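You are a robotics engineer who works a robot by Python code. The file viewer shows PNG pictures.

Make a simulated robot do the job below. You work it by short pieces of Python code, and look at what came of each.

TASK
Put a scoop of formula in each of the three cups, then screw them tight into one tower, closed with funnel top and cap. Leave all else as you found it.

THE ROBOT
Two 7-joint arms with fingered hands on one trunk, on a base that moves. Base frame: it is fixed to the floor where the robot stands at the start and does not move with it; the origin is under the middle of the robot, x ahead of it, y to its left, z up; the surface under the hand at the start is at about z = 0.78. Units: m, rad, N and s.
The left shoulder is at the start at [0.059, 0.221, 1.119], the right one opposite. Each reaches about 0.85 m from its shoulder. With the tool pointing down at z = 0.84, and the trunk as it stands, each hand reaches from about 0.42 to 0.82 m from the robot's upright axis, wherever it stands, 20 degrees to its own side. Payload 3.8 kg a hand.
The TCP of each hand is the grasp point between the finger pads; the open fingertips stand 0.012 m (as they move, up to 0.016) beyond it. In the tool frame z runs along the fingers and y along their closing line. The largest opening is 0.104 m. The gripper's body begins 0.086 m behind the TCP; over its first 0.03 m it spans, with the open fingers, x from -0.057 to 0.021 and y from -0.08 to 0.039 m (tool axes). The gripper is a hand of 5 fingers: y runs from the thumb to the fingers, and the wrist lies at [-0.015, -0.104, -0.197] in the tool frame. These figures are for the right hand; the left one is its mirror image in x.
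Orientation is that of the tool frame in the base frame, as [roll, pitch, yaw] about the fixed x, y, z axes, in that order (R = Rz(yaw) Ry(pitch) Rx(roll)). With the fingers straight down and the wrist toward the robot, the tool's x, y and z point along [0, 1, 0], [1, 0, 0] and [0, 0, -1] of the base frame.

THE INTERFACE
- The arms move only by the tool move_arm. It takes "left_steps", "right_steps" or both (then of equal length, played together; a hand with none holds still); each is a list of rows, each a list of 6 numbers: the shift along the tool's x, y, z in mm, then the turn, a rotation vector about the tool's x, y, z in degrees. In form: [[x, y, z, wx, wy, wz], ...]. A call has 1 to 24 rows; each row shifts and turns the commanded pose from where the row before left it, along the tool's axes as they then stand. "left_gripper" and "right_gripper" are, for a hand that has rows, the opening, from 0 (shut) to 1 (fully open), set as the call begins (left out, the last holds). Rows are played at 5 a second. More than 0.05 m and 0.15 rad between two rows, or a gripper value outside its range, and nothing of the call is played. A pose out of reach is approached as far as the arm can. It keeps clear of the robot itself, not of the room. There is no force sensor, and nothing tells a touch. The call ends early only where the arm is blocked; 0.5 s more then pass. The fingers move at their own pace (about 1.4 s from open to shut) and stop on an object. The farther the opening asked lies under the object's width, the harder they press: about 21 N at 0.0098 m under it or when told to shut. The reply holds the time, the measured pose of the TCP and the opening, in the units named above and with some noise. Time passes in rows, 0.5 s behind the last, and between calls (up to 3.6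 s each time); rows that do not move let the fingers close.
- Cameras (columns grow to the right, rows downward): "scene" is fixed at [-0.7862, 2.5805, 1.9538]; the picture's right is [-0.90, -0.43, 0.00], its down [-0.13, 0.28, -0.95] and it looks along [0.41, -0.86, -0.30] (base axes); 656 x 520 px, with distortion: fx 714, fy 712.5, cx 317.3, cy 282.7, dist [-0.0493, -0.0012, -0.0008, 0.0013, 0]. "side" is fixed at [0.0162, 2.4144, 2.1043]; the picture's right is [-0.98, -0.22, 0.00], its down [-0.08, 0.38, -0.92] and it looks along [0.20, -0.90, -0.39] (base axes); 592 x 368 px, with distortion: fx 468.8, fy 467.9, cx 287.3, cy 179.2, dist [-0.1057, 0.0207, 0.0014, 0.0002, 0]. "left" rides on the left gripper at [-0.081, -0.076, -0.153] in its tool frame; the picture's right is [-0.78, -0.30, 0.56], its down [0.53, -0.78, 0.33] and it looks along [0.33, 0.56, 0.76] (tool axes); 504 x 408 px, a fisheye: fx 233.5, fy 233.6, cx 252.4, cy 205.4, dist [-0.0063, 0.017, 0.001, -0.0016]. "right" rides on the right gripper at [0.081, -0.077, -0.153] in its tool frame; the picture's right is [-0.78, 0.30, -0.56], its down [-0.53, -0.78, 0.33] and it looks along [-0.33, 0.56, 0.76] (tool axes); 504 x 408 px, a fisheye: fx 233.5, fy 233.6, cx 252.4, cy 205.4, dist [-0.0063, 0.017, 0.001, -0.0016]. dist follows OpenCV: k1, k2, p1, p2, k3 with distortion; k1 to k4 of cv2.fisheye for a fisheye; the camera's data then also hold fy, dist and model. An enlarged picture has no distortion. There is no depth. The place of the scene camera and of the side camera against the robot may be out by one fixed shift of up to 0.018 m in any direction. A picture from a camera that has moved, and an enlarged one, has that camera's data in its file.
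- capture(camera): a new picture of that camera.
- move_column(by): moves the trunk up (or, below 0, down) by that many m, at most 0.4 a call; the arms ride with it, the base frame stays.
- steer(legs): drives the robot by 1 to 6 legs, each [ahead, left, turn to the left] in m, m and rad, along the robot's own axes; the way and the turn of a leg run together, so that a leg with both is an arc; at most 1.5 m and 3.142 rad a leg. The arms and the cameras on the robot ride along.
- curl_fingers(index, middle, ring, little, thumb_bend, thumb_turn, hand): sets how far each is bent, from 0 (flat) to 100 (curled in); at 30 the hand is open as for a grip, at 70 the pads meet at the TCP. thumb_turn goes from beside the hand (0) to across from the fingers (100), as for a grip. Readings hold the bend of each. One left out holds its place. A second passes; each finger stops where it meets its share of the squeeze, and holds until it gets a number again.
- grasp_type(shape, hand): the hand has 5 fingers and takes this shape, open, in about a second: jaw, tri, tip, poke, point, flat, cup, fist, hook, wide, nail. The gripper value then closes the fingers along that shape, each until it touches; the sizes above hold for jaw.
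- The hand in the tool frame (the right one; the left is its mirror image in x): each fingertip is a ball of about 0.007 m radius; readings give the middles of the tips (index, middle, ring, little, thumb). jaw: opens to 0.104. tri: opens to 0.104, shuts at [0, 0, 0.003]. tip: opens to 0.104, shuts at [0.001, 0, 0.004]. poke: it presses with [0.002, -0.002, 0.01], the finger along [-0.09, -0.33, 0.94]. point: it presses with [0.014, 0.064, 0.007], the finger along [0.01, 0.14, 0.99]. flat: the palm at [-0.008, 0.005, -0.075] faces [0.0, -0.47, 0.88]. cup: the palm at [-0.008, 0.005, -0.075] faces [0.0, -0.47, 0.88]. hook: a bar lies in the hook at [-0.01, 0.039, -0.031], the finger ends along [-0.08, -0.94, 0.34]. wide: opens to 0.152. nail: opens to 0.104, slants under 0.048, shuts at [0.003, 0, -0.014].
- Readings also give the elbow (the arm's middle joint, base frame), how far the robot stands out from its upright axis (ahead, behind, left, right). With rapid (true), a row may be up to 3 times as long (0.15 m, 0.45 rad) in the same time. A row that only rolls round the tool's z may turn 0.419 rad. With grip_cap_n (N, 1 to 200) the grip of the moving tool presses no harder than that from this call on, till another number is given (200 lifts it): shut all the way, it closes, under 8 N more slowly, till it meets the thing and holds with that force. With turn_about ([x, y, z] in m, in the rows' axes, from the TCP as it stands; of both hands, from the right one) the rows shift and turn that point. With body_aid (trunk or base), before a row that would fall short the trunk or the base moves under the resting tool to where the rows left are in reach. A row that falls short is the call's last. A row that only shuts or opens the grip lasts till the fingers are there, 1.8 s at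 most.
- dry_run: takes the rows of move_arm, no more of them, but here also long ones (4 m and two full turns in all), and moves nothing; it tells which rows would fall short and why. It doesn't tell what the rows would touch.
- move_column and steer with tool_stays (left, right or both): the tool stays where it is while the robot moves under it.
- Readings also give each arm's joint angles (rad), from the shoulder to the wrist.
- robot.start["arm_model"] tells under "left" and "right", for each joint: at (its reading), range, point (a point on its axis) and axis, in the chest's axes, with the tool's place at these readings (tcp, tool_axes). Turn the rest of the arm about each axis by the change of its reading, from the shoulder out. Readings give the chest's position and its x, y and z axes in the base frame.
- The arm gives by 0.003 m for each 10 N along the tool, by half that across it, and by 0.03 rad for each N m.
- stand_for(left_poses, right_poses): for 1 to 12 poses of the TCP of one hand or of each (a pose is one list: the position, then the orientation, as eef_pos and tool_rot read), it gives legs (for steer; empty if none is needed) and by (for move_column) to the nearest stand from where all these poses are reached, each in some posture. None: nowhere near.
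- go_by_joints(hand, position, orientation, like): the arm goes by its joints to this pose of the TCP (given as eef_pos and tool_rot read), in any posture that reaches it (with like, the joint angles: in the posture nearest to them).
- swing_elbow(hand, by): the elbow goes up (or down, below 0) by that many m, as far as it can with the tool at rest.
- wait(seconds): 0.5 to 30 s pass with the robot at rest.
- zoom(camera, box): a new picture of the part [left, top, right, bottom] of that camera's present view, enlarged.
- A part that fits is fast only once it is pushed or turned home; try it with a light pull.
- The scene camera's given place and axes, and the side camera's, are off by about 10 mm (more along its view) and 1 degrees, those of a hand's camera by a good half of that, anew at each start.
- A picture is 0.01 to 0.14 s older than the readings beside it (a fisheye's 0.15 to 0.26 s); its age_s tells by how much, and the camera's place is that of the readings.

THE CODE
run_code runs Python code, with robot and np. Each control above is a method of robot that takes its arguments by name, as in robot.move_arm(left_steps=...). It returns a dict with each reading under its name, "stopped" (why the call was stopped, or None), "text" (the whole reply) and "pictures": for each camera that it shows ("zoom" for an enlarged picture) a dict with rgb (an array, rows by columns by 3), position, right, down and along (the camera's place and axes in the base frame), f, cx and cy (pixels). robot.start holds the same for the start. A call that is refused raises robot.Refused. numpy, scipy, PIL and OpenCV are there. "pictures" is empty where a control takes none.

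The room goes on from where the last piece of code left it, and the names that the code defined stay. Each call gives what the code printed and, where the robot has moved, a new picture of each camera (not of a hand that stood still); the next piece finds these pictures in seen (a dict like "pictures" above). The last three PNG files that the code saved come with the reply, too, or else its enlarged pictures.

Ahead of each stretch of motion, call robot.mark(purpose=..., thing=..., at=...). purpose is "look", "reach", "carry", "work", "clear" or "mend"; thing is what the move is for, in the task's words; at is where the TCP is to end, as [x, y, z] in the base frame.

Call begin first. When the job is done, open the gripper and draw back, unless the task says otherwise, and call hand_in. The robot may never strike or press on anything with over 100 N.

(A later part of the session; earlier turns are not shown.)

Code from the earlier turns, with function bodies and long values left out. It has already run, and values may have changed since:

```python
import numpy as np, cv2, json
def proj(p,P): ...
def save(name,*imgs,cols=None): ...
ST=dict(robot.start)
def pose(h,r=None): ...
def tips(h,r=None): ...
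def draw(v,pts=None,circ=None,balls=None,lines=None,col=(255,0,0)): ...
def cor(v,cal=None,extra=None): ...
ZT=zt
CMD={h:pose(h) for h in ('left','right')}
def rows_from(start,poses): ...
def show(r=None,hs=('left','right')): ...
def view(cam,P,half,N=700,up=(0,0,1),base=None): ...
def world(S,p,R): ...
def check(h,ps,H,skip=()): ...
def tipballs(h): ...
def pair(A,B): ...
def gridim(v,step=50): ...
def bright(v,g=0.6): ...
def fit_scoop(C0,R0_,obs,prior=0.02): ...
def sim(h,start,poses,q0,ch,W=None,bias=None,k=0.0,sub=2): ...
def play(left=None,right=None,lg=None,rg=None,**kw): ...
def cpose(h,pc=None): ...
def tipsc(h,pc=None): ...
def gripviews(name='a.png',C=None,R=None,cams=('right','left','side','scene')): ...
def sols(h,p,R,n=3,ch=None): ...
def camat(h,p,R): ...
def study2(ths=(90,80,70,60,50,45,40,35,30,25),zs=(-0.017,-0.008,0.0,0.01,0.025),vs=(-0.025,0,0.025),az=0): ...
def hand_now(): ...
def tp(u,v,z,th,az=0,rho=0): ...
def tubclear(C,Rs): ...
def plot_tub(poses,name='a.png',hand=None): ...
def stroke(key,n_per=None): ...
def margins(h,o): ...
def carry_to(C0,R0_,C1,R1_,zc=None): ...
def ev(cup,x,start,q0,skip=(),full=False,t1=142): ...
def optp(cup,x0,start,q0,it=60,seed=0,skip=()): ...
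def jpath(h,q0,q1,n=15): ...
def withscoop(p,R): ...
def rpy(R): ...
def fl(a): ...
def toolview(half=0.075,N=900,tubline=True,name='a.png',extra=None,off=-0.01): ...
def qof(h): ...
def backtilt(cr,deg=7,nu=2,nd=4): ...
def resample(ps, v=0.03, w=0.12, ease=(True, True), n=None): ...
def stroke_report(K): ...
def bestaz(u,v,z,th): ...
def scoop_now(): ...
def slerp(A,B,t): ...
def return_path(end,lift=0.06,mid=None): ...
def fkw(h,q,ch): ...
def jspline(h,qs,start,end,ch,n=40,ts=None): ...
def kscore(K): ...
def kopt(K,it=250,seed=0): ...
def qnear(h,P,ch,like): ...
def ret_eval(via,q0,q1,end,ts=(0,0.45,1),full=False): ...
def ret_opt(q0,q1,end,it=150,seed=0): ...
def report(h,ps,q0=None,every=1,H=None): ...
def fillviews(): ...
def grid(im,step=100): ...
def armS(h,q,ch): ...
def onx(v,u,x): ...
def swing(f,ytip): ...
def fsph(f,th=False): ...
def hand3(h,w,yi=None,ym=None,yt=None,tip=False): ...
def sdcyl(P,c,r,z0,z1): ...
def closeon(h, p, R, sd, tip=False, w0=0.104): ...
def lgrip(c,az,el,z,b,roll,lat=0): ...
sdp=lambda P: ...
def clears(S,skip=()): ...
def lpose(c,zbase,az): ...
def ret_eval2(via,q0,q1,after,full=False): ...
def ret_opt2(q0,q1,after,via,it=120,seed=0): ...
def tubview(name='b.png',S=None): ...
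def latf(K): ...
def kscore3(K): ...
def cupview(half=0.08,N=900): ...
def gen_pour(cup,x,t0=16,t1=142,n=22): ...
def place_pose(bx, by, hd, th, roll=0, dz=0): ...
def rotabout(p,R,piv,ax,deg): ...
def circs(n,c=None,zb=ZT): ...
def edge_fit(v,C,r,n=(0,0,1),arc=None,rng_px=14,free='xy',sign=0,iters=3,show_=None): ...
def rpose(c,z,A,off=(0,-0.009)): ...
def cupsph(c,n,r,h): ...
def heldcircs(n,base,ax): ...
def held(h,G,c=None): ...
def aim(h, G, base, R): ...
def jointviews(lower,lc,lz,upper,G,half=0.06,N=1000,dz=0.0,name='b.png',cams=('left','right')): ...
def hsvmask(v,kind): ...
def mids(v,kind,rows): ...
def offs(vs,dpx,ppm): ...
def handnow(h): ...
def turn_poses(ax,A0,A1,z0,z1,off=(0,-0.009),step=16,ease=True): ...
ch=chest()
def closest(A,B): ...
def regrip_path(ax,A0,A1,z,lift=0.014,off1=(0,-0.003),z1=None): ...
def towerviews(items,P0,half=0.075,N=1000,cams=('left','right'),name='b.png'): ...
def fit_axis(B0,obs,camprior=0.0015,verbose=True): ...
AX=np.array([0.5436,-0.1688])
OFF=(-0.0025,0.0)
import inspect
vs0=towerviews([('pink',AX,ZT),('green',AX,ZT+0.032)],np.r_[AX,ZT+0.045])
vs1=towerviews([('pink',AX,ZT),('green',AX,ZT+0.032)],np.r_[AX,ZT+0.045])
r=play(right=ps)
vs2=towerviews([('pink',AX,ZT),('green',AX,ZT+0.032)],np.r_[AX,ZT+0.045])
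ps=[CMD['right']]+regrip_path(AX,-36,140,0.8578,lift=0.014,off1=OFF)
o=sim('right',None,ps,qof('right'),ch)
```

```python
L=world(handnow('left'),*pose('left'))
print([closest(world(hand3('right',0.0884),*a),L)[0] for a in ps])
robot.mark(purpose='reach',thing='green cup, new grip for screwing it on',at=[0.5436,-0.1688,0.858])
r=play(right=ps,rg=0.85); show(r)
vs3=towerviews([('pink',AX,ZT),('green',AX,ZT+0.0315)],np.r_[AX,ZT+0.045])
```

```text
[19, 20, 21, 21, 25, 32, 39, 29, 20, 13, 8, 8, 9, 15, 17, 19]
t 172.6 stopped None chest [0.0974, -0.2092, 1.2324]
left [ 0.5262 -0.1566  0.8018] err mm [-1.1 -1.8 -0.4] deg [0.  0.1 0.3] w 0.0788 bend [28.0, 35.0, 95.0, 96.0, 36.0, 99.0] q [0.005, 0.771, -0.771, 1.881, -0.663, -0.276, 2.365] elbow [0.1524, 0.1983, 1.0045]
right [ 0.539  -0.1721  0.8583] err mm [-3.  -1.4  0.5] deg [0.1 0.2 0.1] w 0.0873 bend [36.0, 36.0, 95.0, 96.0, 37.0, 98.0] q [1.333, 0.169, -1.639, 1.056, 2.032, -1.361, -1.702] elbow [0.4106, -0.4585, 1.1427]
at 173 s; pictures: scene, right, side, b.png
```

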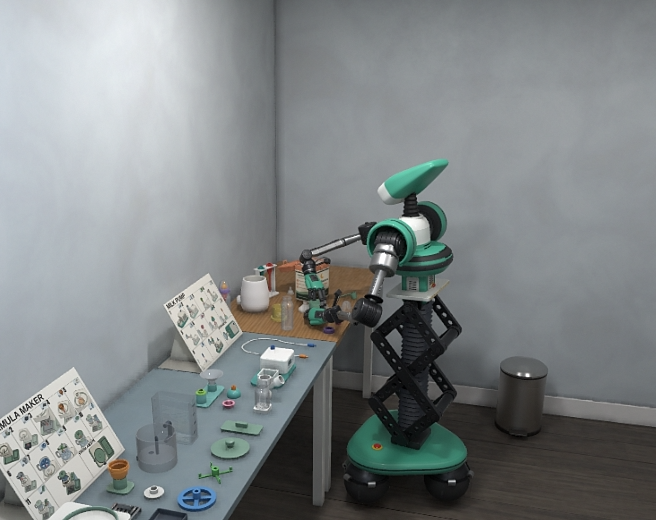

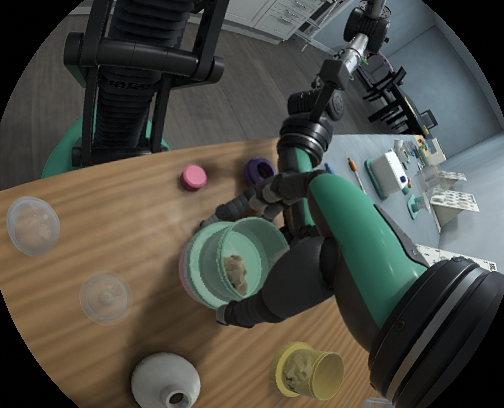

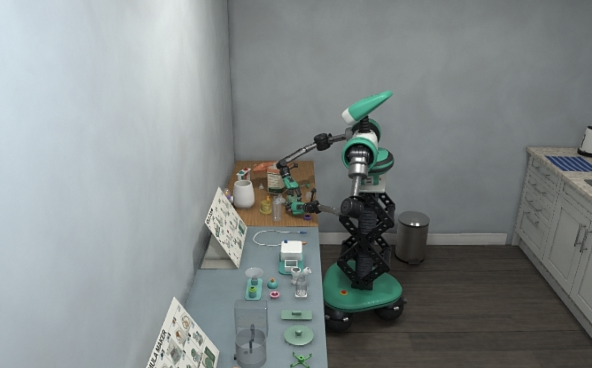

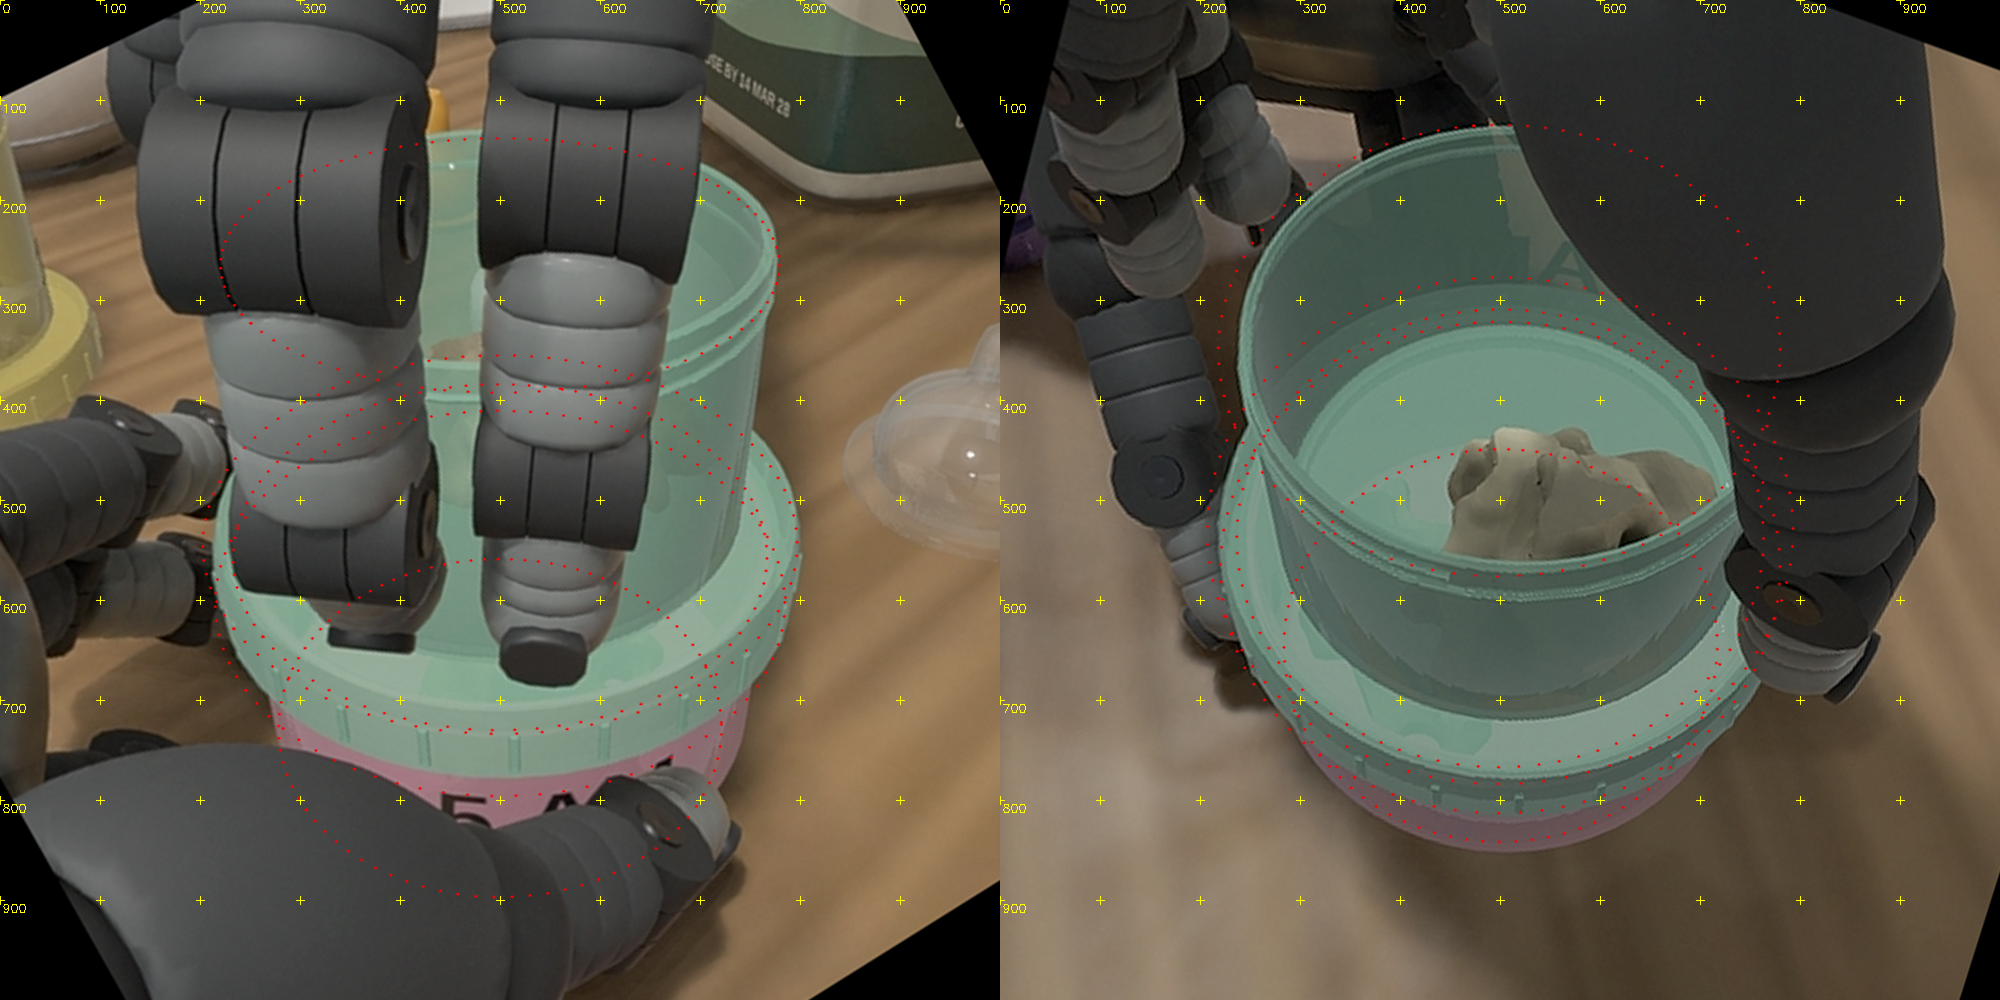

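```python
from scipy.optimize import least_squares
def rimfit(v,z,r,ext,c0):
    # ext: left,right,top,bottom in px (None if hidden); circle level at height z
    w=cor(v); a=np.linspace(0,2*np.pi,360)
    def f(c):
        P=np.c_[c[0]+r*np.cos(a),c[1]+r*np.sin(a),np.full_like(a,z)]; u=np.array([proj(w,p) for p in P]) if np.ndim(proj(w,P))!=2 else proj(w,P)
        e=[u[:,0].min(),u[:,0].max(),u[:,1].min(),u[:,1].max()]
        return [x-y for x,y in zip(e,ext) if y is not None]
    s=least_squares(f,c0,x_scale=1e-3,diff_step=1e-4); return s.x,np.round(s.fun,1)
for nm,v,ext in [('A60',vs0[1],[222,None,108,548]),('A12',vs1[1],[225,None,103,546]),('A-36',vs2[1],[219,None,103,545]),('now',vs3[1],[238,None,126,570])]:
    c,res=rimfit(v,ZT+0.0875,0.0356,ext,AX); p,R=cpose(v) if len(inspect.signature(cpose).parameters)==1 else cpose('right',v)
    print(nm,np.round(c,4),res,'in tool',np.round(R.T@(np.r_[c,ZT+0.0875]-p)*1e3,1))
```

```text
A60 [ 0.5473 -0.1688] [-0.  -7.8  5.3] in tool [ 39.1  47.6 -20.5]
A12 [ 0.5463 -0.1721] [-0.  -5.1  3.5] in tool [ 39.1  47.9 -21. ]
A-36 [ 0.5437 -0.1731] [-0.  -6.3  4.3] in tool [ 39.9  47.4 -21.1]
now [ 0.5466 -0.1686] [-0.  -8.1  5.5] in tool [ 36.7  45.  -22.5]
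at 173 s; pictures: none, as the robot has not moved
```

```python
AX=np.array([0.5463,-0.1715])
p,R=CMD['right']; tgt=(p+np.array([0.0058,-0.0019,0]),R)
r=play(right=[tgt]); show(r,('right',))
v=view('right',np.r_[0.5436,-0.1688,ZT+0.045],0.075,N=1000); save('b.png',grid(bright(v,0.8)['im'] if isinstance(bright(v,0.8),dict) and 'im' in bright(v,0.8) else v['im']))
```

```text
t 173.2 stopped None chest [0.0971, -0.209, 1.2299]
right [ 0.5467 -0.1742  0.8581] err mm [-1.1 -1.6  0.3] deg [ 0.1  0.2 -0.1] w 0.0873 bend [36.0, 36.0, 95.0, 96.0, 37.0, 98.0] q [1.358, 0.155, -1.669, 1.021, 2.07, -1.36, -1.724] elbow [0.4106, -0.4549, 1.1444]
Traceback (most recent call last):
  File "code176", line 4, in <module>
    v=view('right',np.r_[0.5436,-0.1688,ZT+0.045],0.075,N=1000); save('b.png',grid(bright(v,0.8)['im'] if isinstance(bright(v,0.8),dict) and 'im' in bright(v,0.8) else v['im']))
                                                                                                                                                                        ~^^^^^^
KeyError: 'im'
at 173 s; pictures: scene, right, side, 669_zoom.png
```

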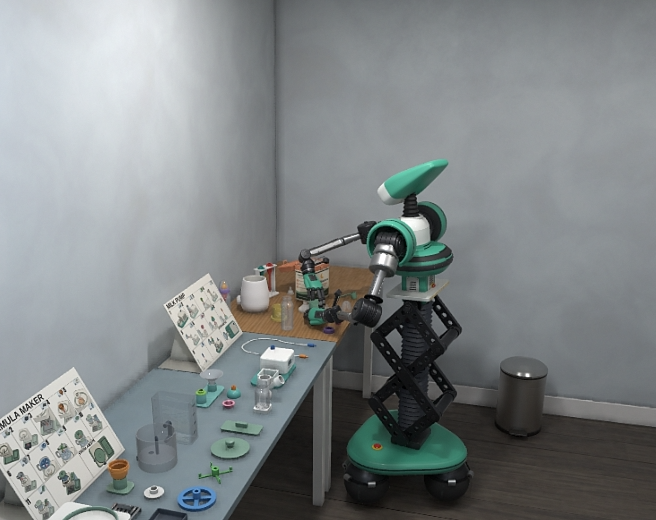

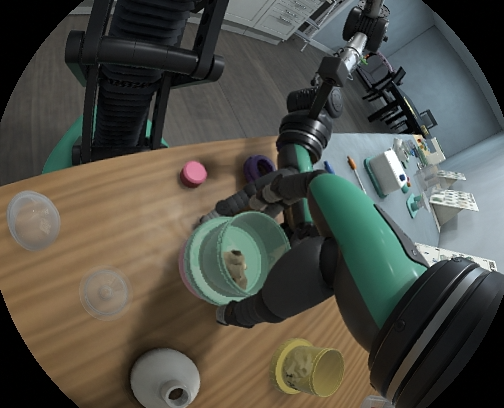

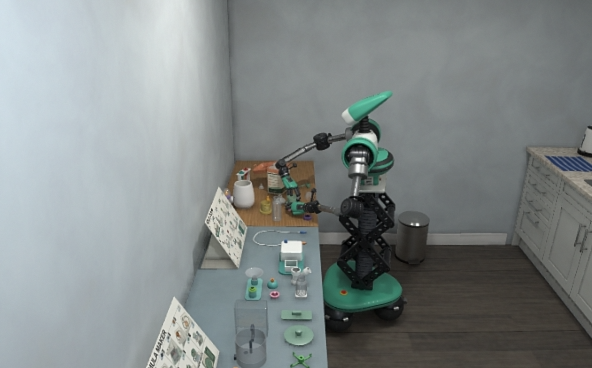

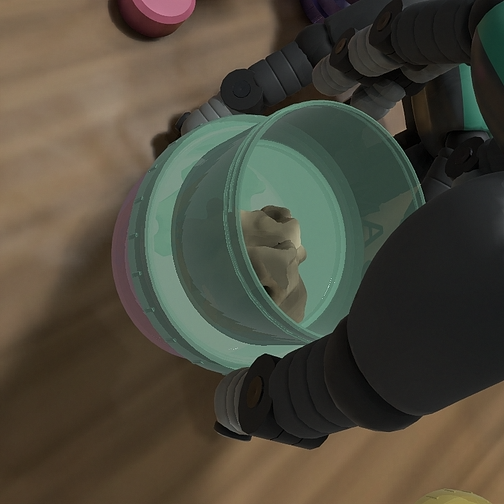

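```python
robot.mark(purpose='work',thing='screw the green cup onto the pink cup',at=[0.5463,-0.1715,0.856])
r=play(right=[CMD['right']],rg=0.55); show(r); print(r['right_fingertips'])
AX=np.array([0.547,-0.1718])
vs4=towerviews([('pink',AX,ZT),('green',AX,ZT+0.0315)],np.r_[0.5436,-0.1688,ZT+0.045])
```

```text
t 174.5 stopped None chest [0.0968, -0.2091, 1.23]
left [ 0.5262 -0.1565  0.8021] err mm [-1.1 -1.7 -0.1] deg [0.1 0.  0.3] w 0.0758 bend [28.0, 35.0, 95.0, 96.0, 35.0, 99.0] q [0.009, 0.775, -0.773, 1.887, -0.66, -0.278, 2.365] elbow [0.1564, 0.1997, 1.0033]
right [ 0.5483 -0.1742  0.8582] err mm [ 0.5 -1.6  0.4] deg [0.1 0.2 0.1] w 0.0609 bend [46.0, 45.0, 99.0, 100.0, 47.0, 99.0] q [1.356, 0.155, -1.669, 1.021, 2.07, -1.36, -1.726] elbow [0.4106, -0.4549, 1.1444]
[[0.009, 0.0379, 0.0035], [-0.0094, 0.0387, 0.004], [-0.025, -0.0066, -0.0614], [-0.0355, -0.0069, -0.0657], [-0.0002, -0.0378, 0.0029]]
at 175 s; pictures: scene, right, side, b.png
```

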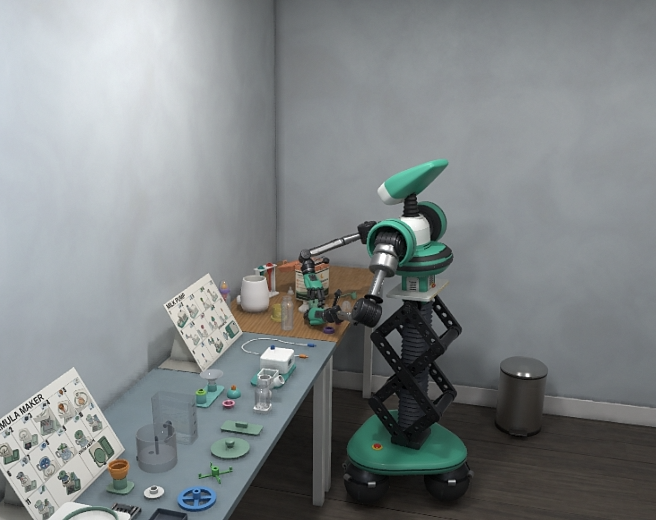

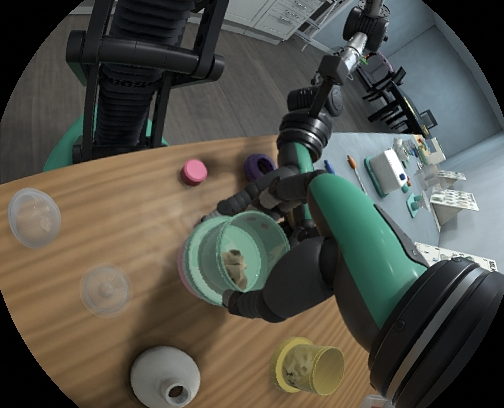

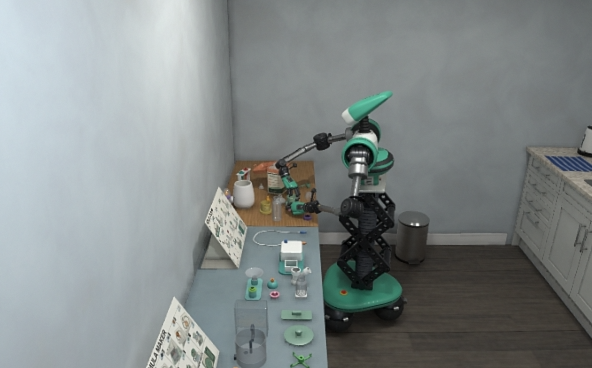

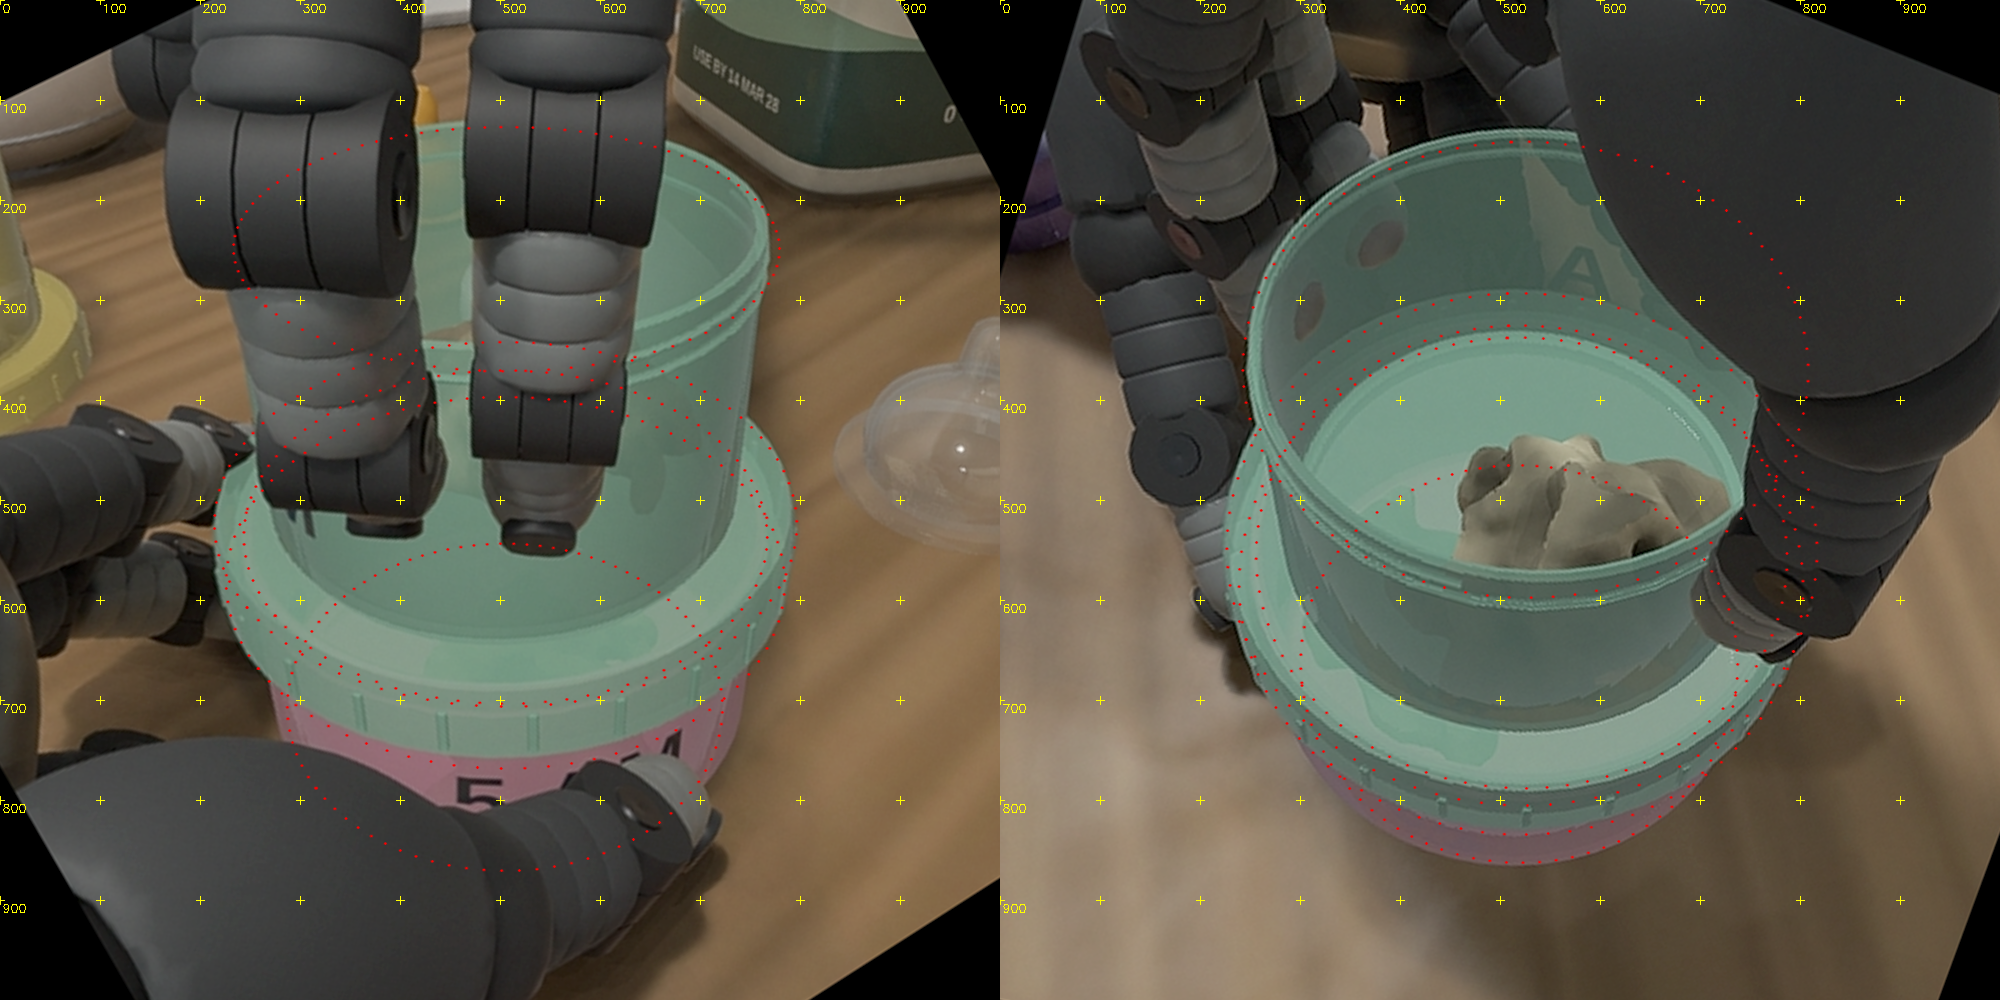

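```python
AX=np.array([0.549,-0.1712]); P0=np.r_[AX,ZT+0.045]
vs4=towerviews([],P0,cams=('left',),name='a.png')
ps=turn_poses(AX,140,85,0.857,0.8553,OFF,step=8.2)
print(np.round(rows_from(CMD['right'],ps),1))
L=world(handnow('left'),*pose('left')); print([closest(world(handnow('right'),*a),L)[0] for a in ps])
r=play(right=ps); show(r)
vs5=towerviews([('pink',AX,ZT),('green',AX,ZT+0.031)],P0)
```

```text
[[ 0.6  0.1  0.9  0.   0.   3.5]
 [-0.   0.3  0.2  0.   0.   7.9]
 [-0.   0.3  0.2  0.   0.   7.9]
 [-0.   0.3  0.2  0.   0.   7.9]
 [-0.   0.3  0.2  0.   0.   7.9]
 [-0.   0.3  0.2  0.   0.   7.9]
 [-0.   0.3  0.2  0.   0.   7.9]
 [-0.   0.2  0.1  0.   0.   4.3]]
[23, 18, 14, 10, 7, 6, 5, 6]
t 176.6 stopped None chest [0.0979, -0.2093, 1.2308]
left [ 0.5262 -0.1564  0.8019] err mm [-1.1 -1.6 -0.3] deg [0.  0.1 0. ] w 0.0751 bend [28.0, 34.0, 95.0, 96.0, 35.0, 100.0] q [0.012, 0.777, -0.777, 1.883, -0.656, -0.274, 2.363] elbow [0.1554, 0.2019, 1.0051]
right [ 0.5449 -0.1728  0.8568] err mm [-1.6 -1.8  1.5] deg [-0.4  0.   0.1] w 0.0622 bend [46.0, 45.0, 100.0, 100.0, 46.0, 99.0] q [1.449, 0.468, -1.836, 1.578, 1.737, -0.644, -0.56] elbow [0.3985, -0.5427, 1.1683]
at 177 s; pictures: scene, right, side, a.png, b.png
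```

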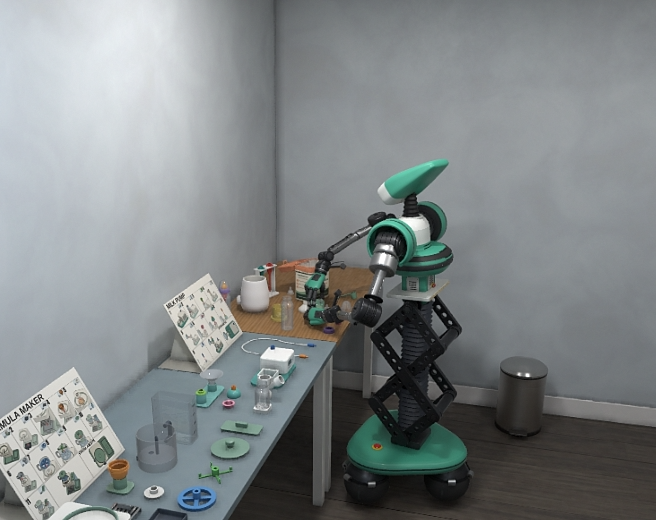

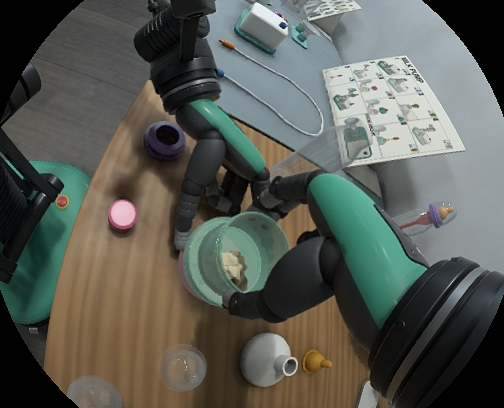

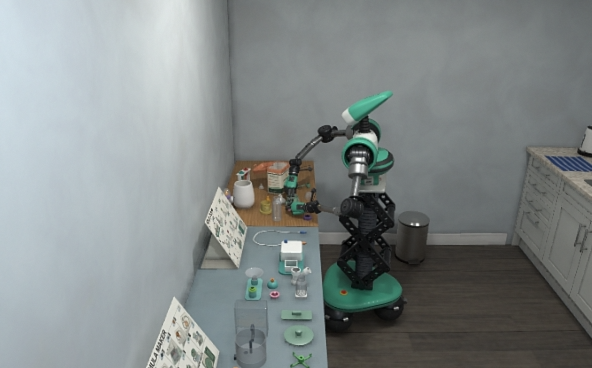

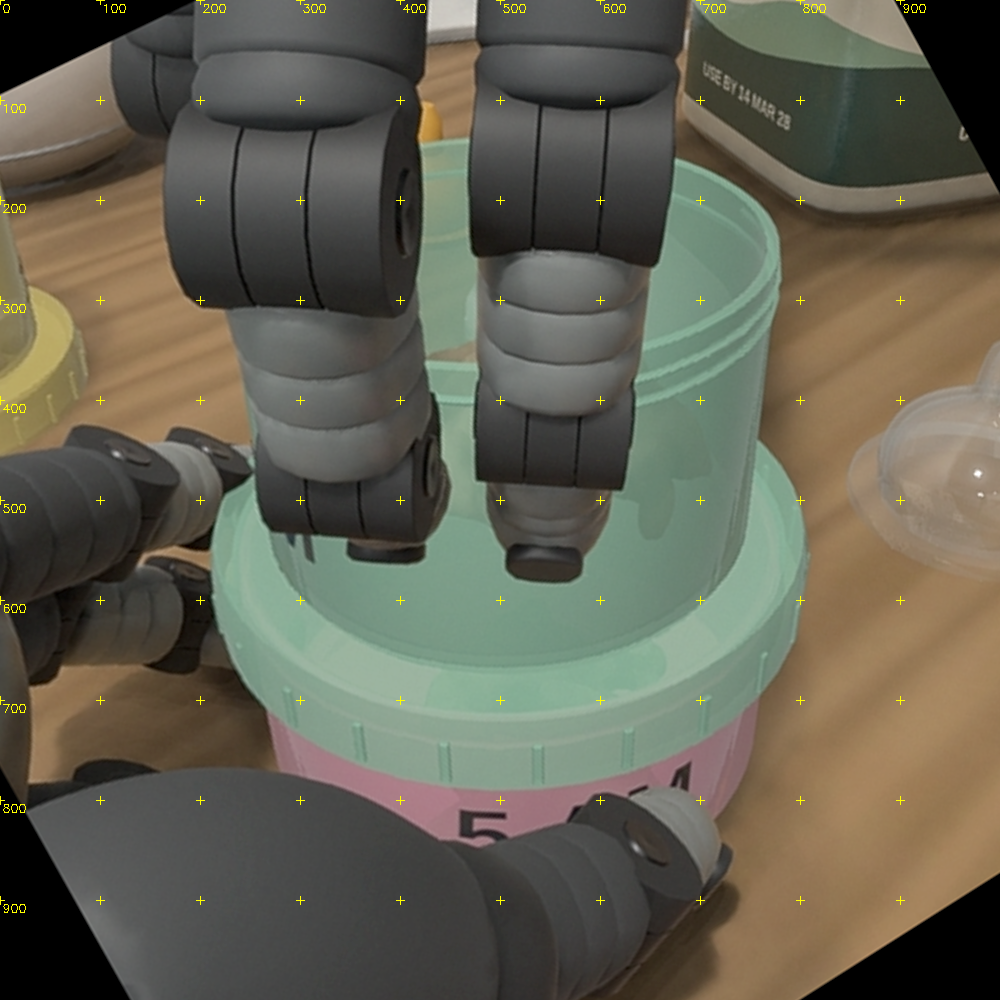

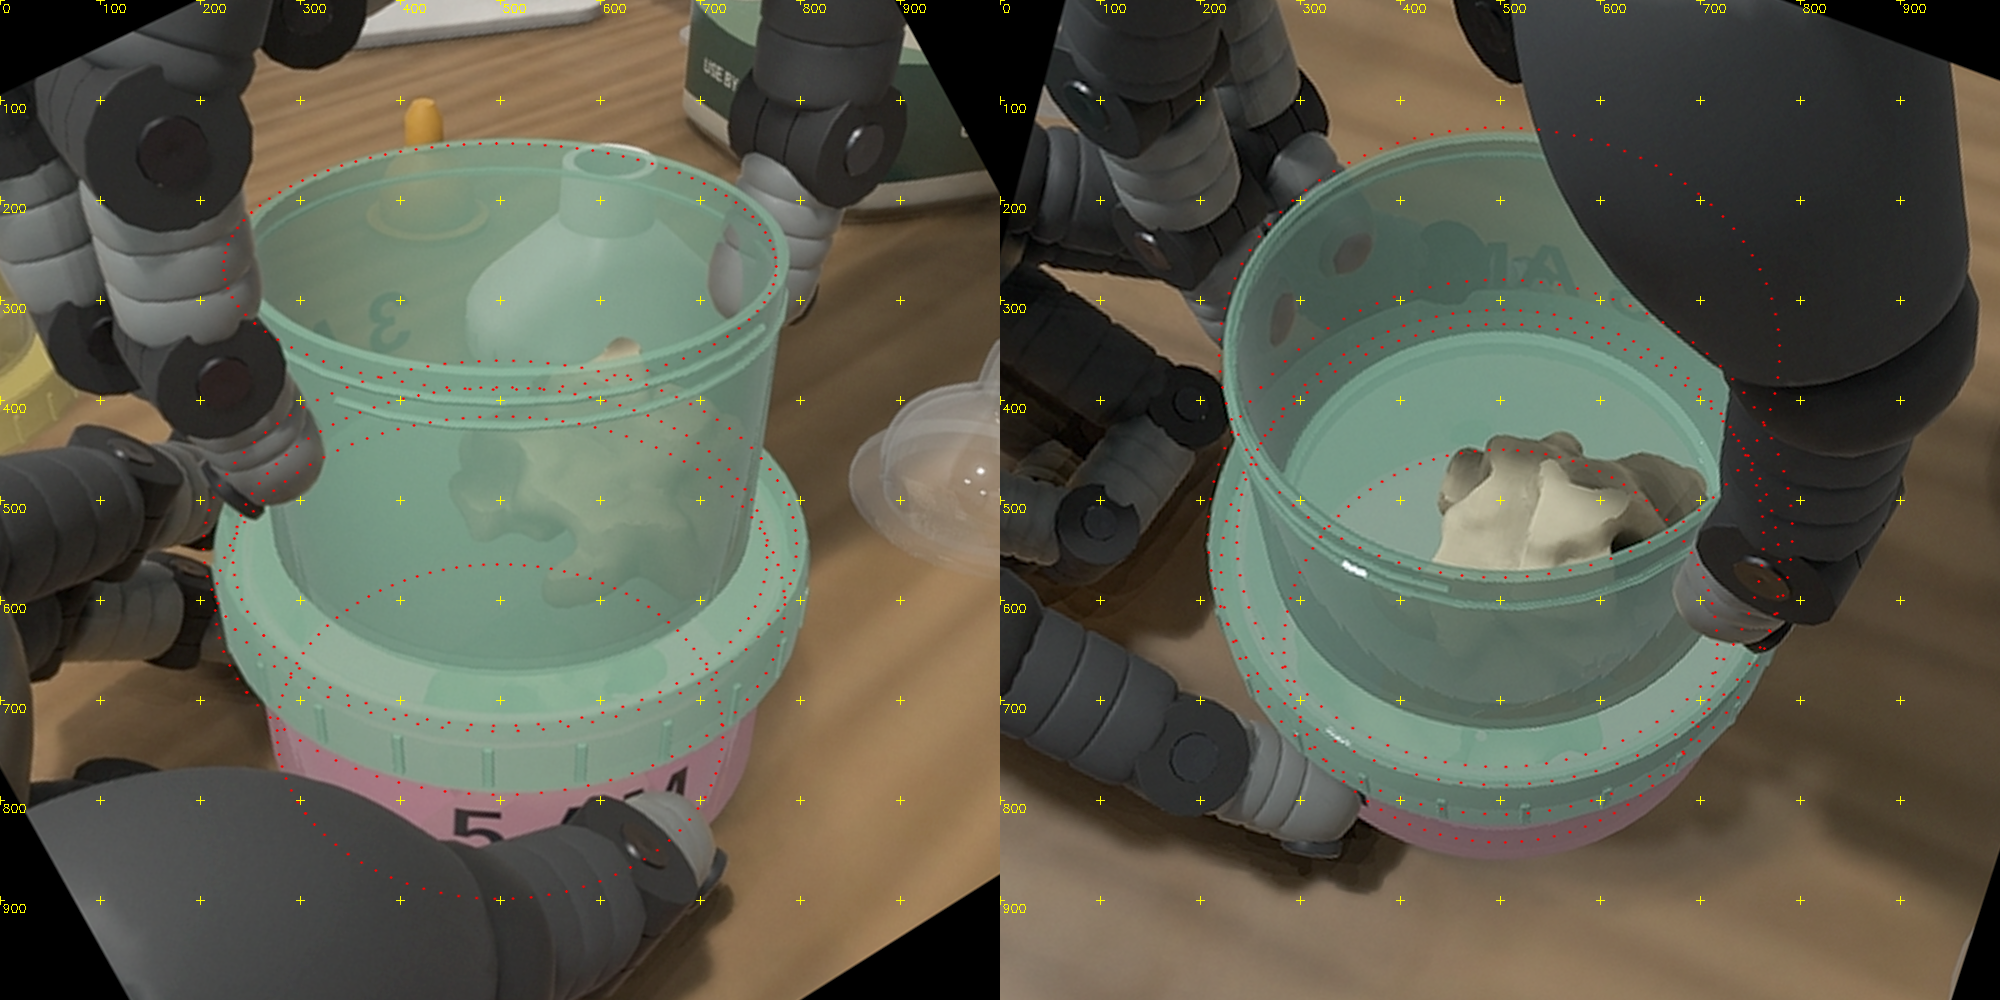

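```python
ps=turn_poses(AX,85,30,0.8552,0.8546,OFF,step=8.2)
r=play(right=ps); show(r)
vs6=towerviews([('pink',AX,ZT),('green',AX,ZT+0.031)],P0)
```

```text
t 178.8 stopped None chest [0.0964, -0.2099, 1.2318]
left [ 0.5251 -0.1525  0.8026] err mm [-2.2  2.3  0.4] deg [0.3 0.  0.2] w 0.0577 bend [31.0, 40.0, 95.0, 96.0, 75.0, 100.0] q [0.002, 0.778, -0.77, 1.887, -0.663, -0.278, 2.365] elbow [0.1531, 0.2018, 1.0069]
right [ 0.5487 -0.172   0.8582] err mm [ 0.9 -3.   3.6] deg [-0.2 -0.   0.1] w 0.0615 bend [47.0, 47.0, 100.0, 100.0, 47.0, 99.0] q [1.386, 0.466, -1.819, 1.843, 0.632, -0.96, 1.178] elbow [0.3935, -0.544, 1.1547]
at 179 s; pictures: scene, right, left, side, b.png
```

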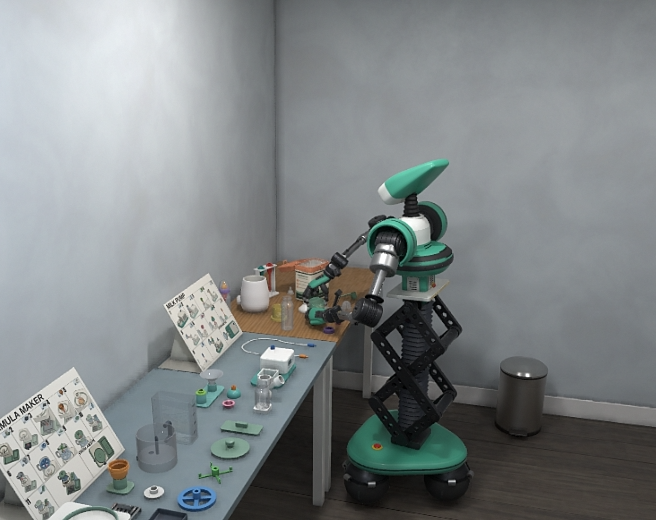

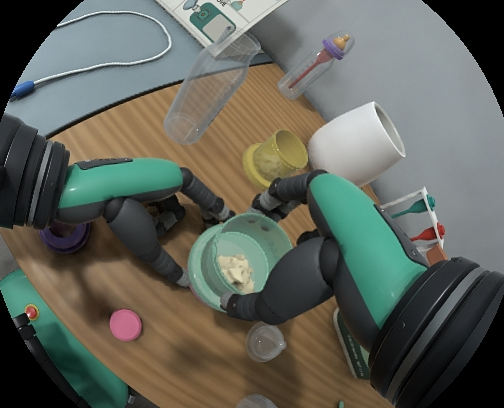

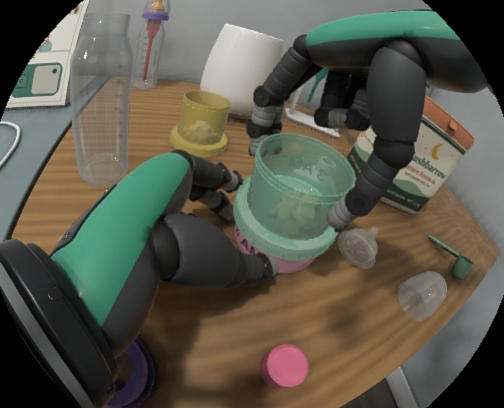

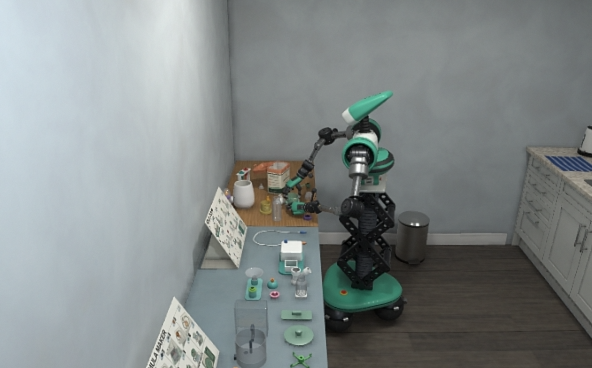

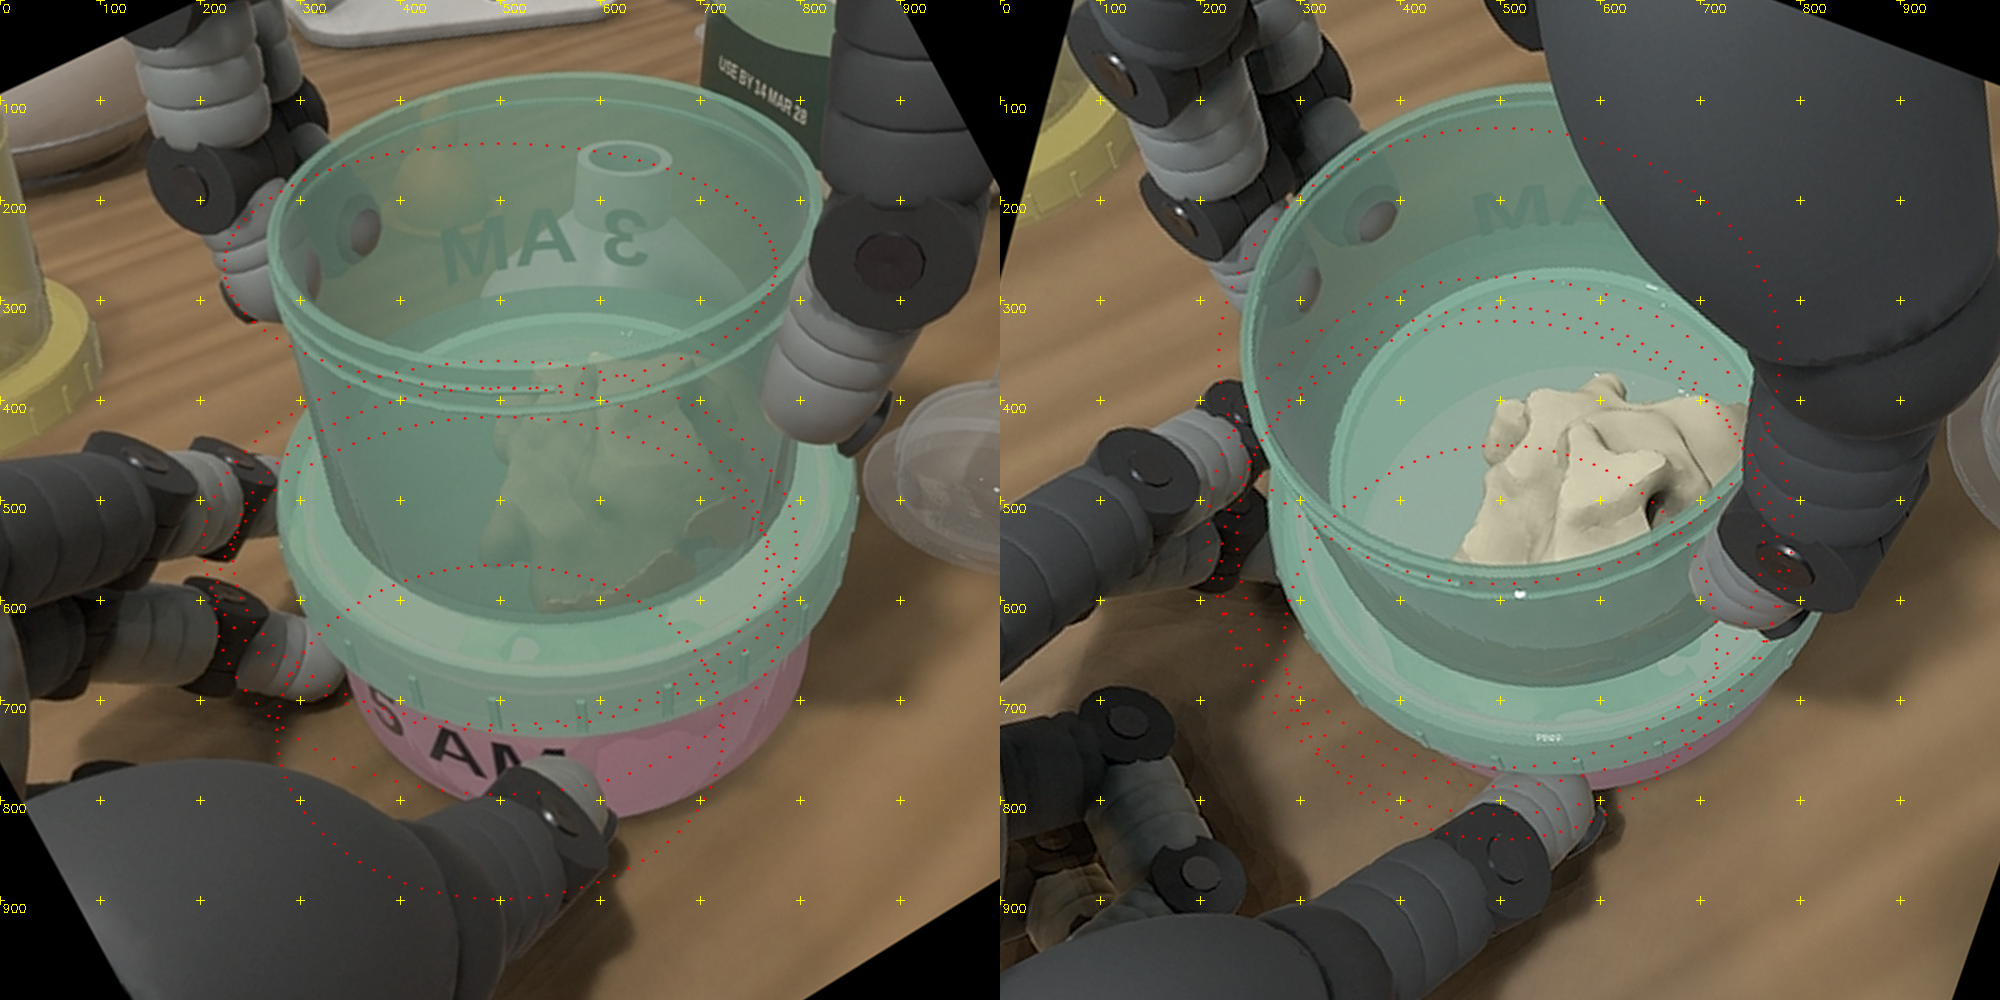

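```python
B0=np.r_[0.556,-0.183,ZT]
obs=[(vs6[0],0.0865,0.0356,[268,823,72,368]),(vs6[0],0.043,0.044,[278,858,None,None]),(vs6[0],0.031,0.044,[None,None,None,735]),(vs6[0],0,0.0381,[None,None,None,818]),
     (vs6[1],0.0865,0.0356,[241,None,82,574]),(vs6[1],0.043,0.044,[266,None,None,None]),(vs6[1],0.031,0.044,[None,None,None,775]),(vs6[1],0,0.0381,[None,None,None,792])]
B,n=fit_axis(B0,obs); print('rim',B+0.0865*n)
obs=[(vs5[0],0.0865,0.0356,[None,789,138,380]),(vs5[0],0.043,0.044,[213,809,None,None]),(vs5[0],0.031,0.044,[None,None,None,796]),
     (vs5[1],0.0865,0.0356,[223,None,131,578]),(vs5[1],0.043,0.044,[209,None,None,None]),(vs5[1],0.031,0.044,[None,None,None,828]),(vs5[1],0,0.0381,[None,None,None,858])]
B5,n5=fit_axis(np.r_[AX,ZT],obs); print('rim',B5+0.0865*n5)
print(tips('left')); print(ST['left_fingertips']); print(ST['right_fingertips'])
save('b.png',*[grid(draw(cor(bright(v,0.8)),circ=[(B+0.0865*n,0.0356,n),(B+0.031*n,0.044,n),(B,0.0381,n)])) for v in vs6]) if False else None
```

```text
res [-0.6  0.1  1.  -0.8 -0.   0.3 -0.7  1.  -0.1 -0.3  0.9  0.4  0.4 -1.3] cam [ 0.5 -1.7  0.1 -0.6  1.6 -0.1]
base [ 0.5525 -0.188   0.7857] lean deg [-2.4  8.2]
rim [ 0.549  -0.1758  0.8713]
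res [-0.5  0.7  0.1 -0.5  1.  -0.6 -0.4 -0.3  0.7  0.3 -0.7  0.3] cam [-0.4  0.6  0.1  0.3 -0.6 -0.1]
base [ 0.5462 -0.173   0.781 ] lean deg [1.6 0.6]
rim [ 0.5486 -0.1721  0.8675]
[[ 0.5825 -0.1433  0.8111]
 [ 0.5667 -0.1409  0.7884]
 [ 0.5029 -0.0959  0.8115]
 [ 0.4987 -0.0851  0.8064]
 [ 0.5129 -0.159   0.7961]]
[[-0.005, 0.0585, 0.0031], [0.016, 0.0415, 0.0095], [0.0253, -0.0065, -0.0556], [0.0358, -0.0084, -0.0625], [0.0024, -0.014, 0.0055]]
[[0.0078, 0.0362, 0.0036], [-0.0095, 0.0382, 0.004], [-0.0253, -0.0044, -0.064], [-0.0369, -0.0062, -0.0698], [0.0001, -0.041, 0.0034]]
at 179 s; pictures: none, as the robot has not moved
```

```python
def sdpink(c,zb):
    def f(P):
        t=np.clip((P[:,2]-zb)/0.04,0,1); r=0.0381+0.0015*t
        d=np.stack([np.linalg.norm(P[:,:2]-c,axis=1)-r,np.abs(P[:,2]-zb-0.02)-0.02],1); return np.linalg.norm(np.maximum(d,0),axis=1)+np.minimum(d.max(1),0)
    return f
def sdgreen(c,zb):
    return lambda P: np.minimum(sdcyl(P,c,0.0445,zb+0.031,zb+0.0435),sdcyl(P,c,0.0345,zb+0.04,zb+0.0865))
C=np.array([0.5526,-0.1884]); res=[]
for el in (0,8,15,22,30):
  for roll in (-4,0,5):
    for h in (0.009,0.012,0.015):
      for b in (-0.006,0,0.004):
        zb=ZT+0.05; p,R=lgrip(C,-72,el,0.05+h,b,roll)
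        H,out=closeon('left',p,R,sdpink(C,zb)); W=world(H,p,R)
        cg=(sdgreen(C,zb)(W[:,:3])-W[:,3]).min(); cr=(sdpink(C,zb)(W[28:56,:3])-W[28:56,3]).min()
        low=(W[:,2]-W[:,3]).min()-zb
        res.append((el,roll,h,b,round(cg*1e3,1),round(cr*1e3,1),[round((o[2][2]-zb)*1e3) for o in out],[o[1] for o in out],round(low*1e3)))
for r_ in res:
    if r_[4]>1.5 and r_[5]>0.5 and min(r_[6])>=2: print(r_)
```

```text
(0, -4, 0.015, -0.006, np.float64(2.2), np.float64(2.3), [21, 4, 19], [13, 13, 12], -45)
(0, -4, 0.015, 0, np.float64(2.6), np.float64(2.7), [21, 4, 18], [13, 13, 13], -45)
(0, -4, 0.015, 0.004, np.float64(2.7), np.float64(4.4), [21, 4, 18], [13, 13, 13], -45)
(0, 0, 0.012, -0.006, np.float64(1.9), np.float64(5.5), [21, 4, 12], [13, 13, 12], -48)
(0, 0, 0.012, 0, np.float64(2.3), np.float64(5.8), [21, 4, 12], [13, 13, 13], -48)
(0, 0, 0.012, 0.004, np.float64(2.4), np.float64(7.1), [21, 4, 12], [13, 13, 13], -48)
(8, -4, 0.015, 0.004, np.float64(2.3), np.float64(2.5), [20, 3, 18], [13, 13, 13], -33)
(8, 0, 0.012, 0.004, np.float64(1.8), np.float64(4.3), [21, 3, 12], [13, 13, 13], -35)
at 179 s; pictures: none, as the robot has not moved
```

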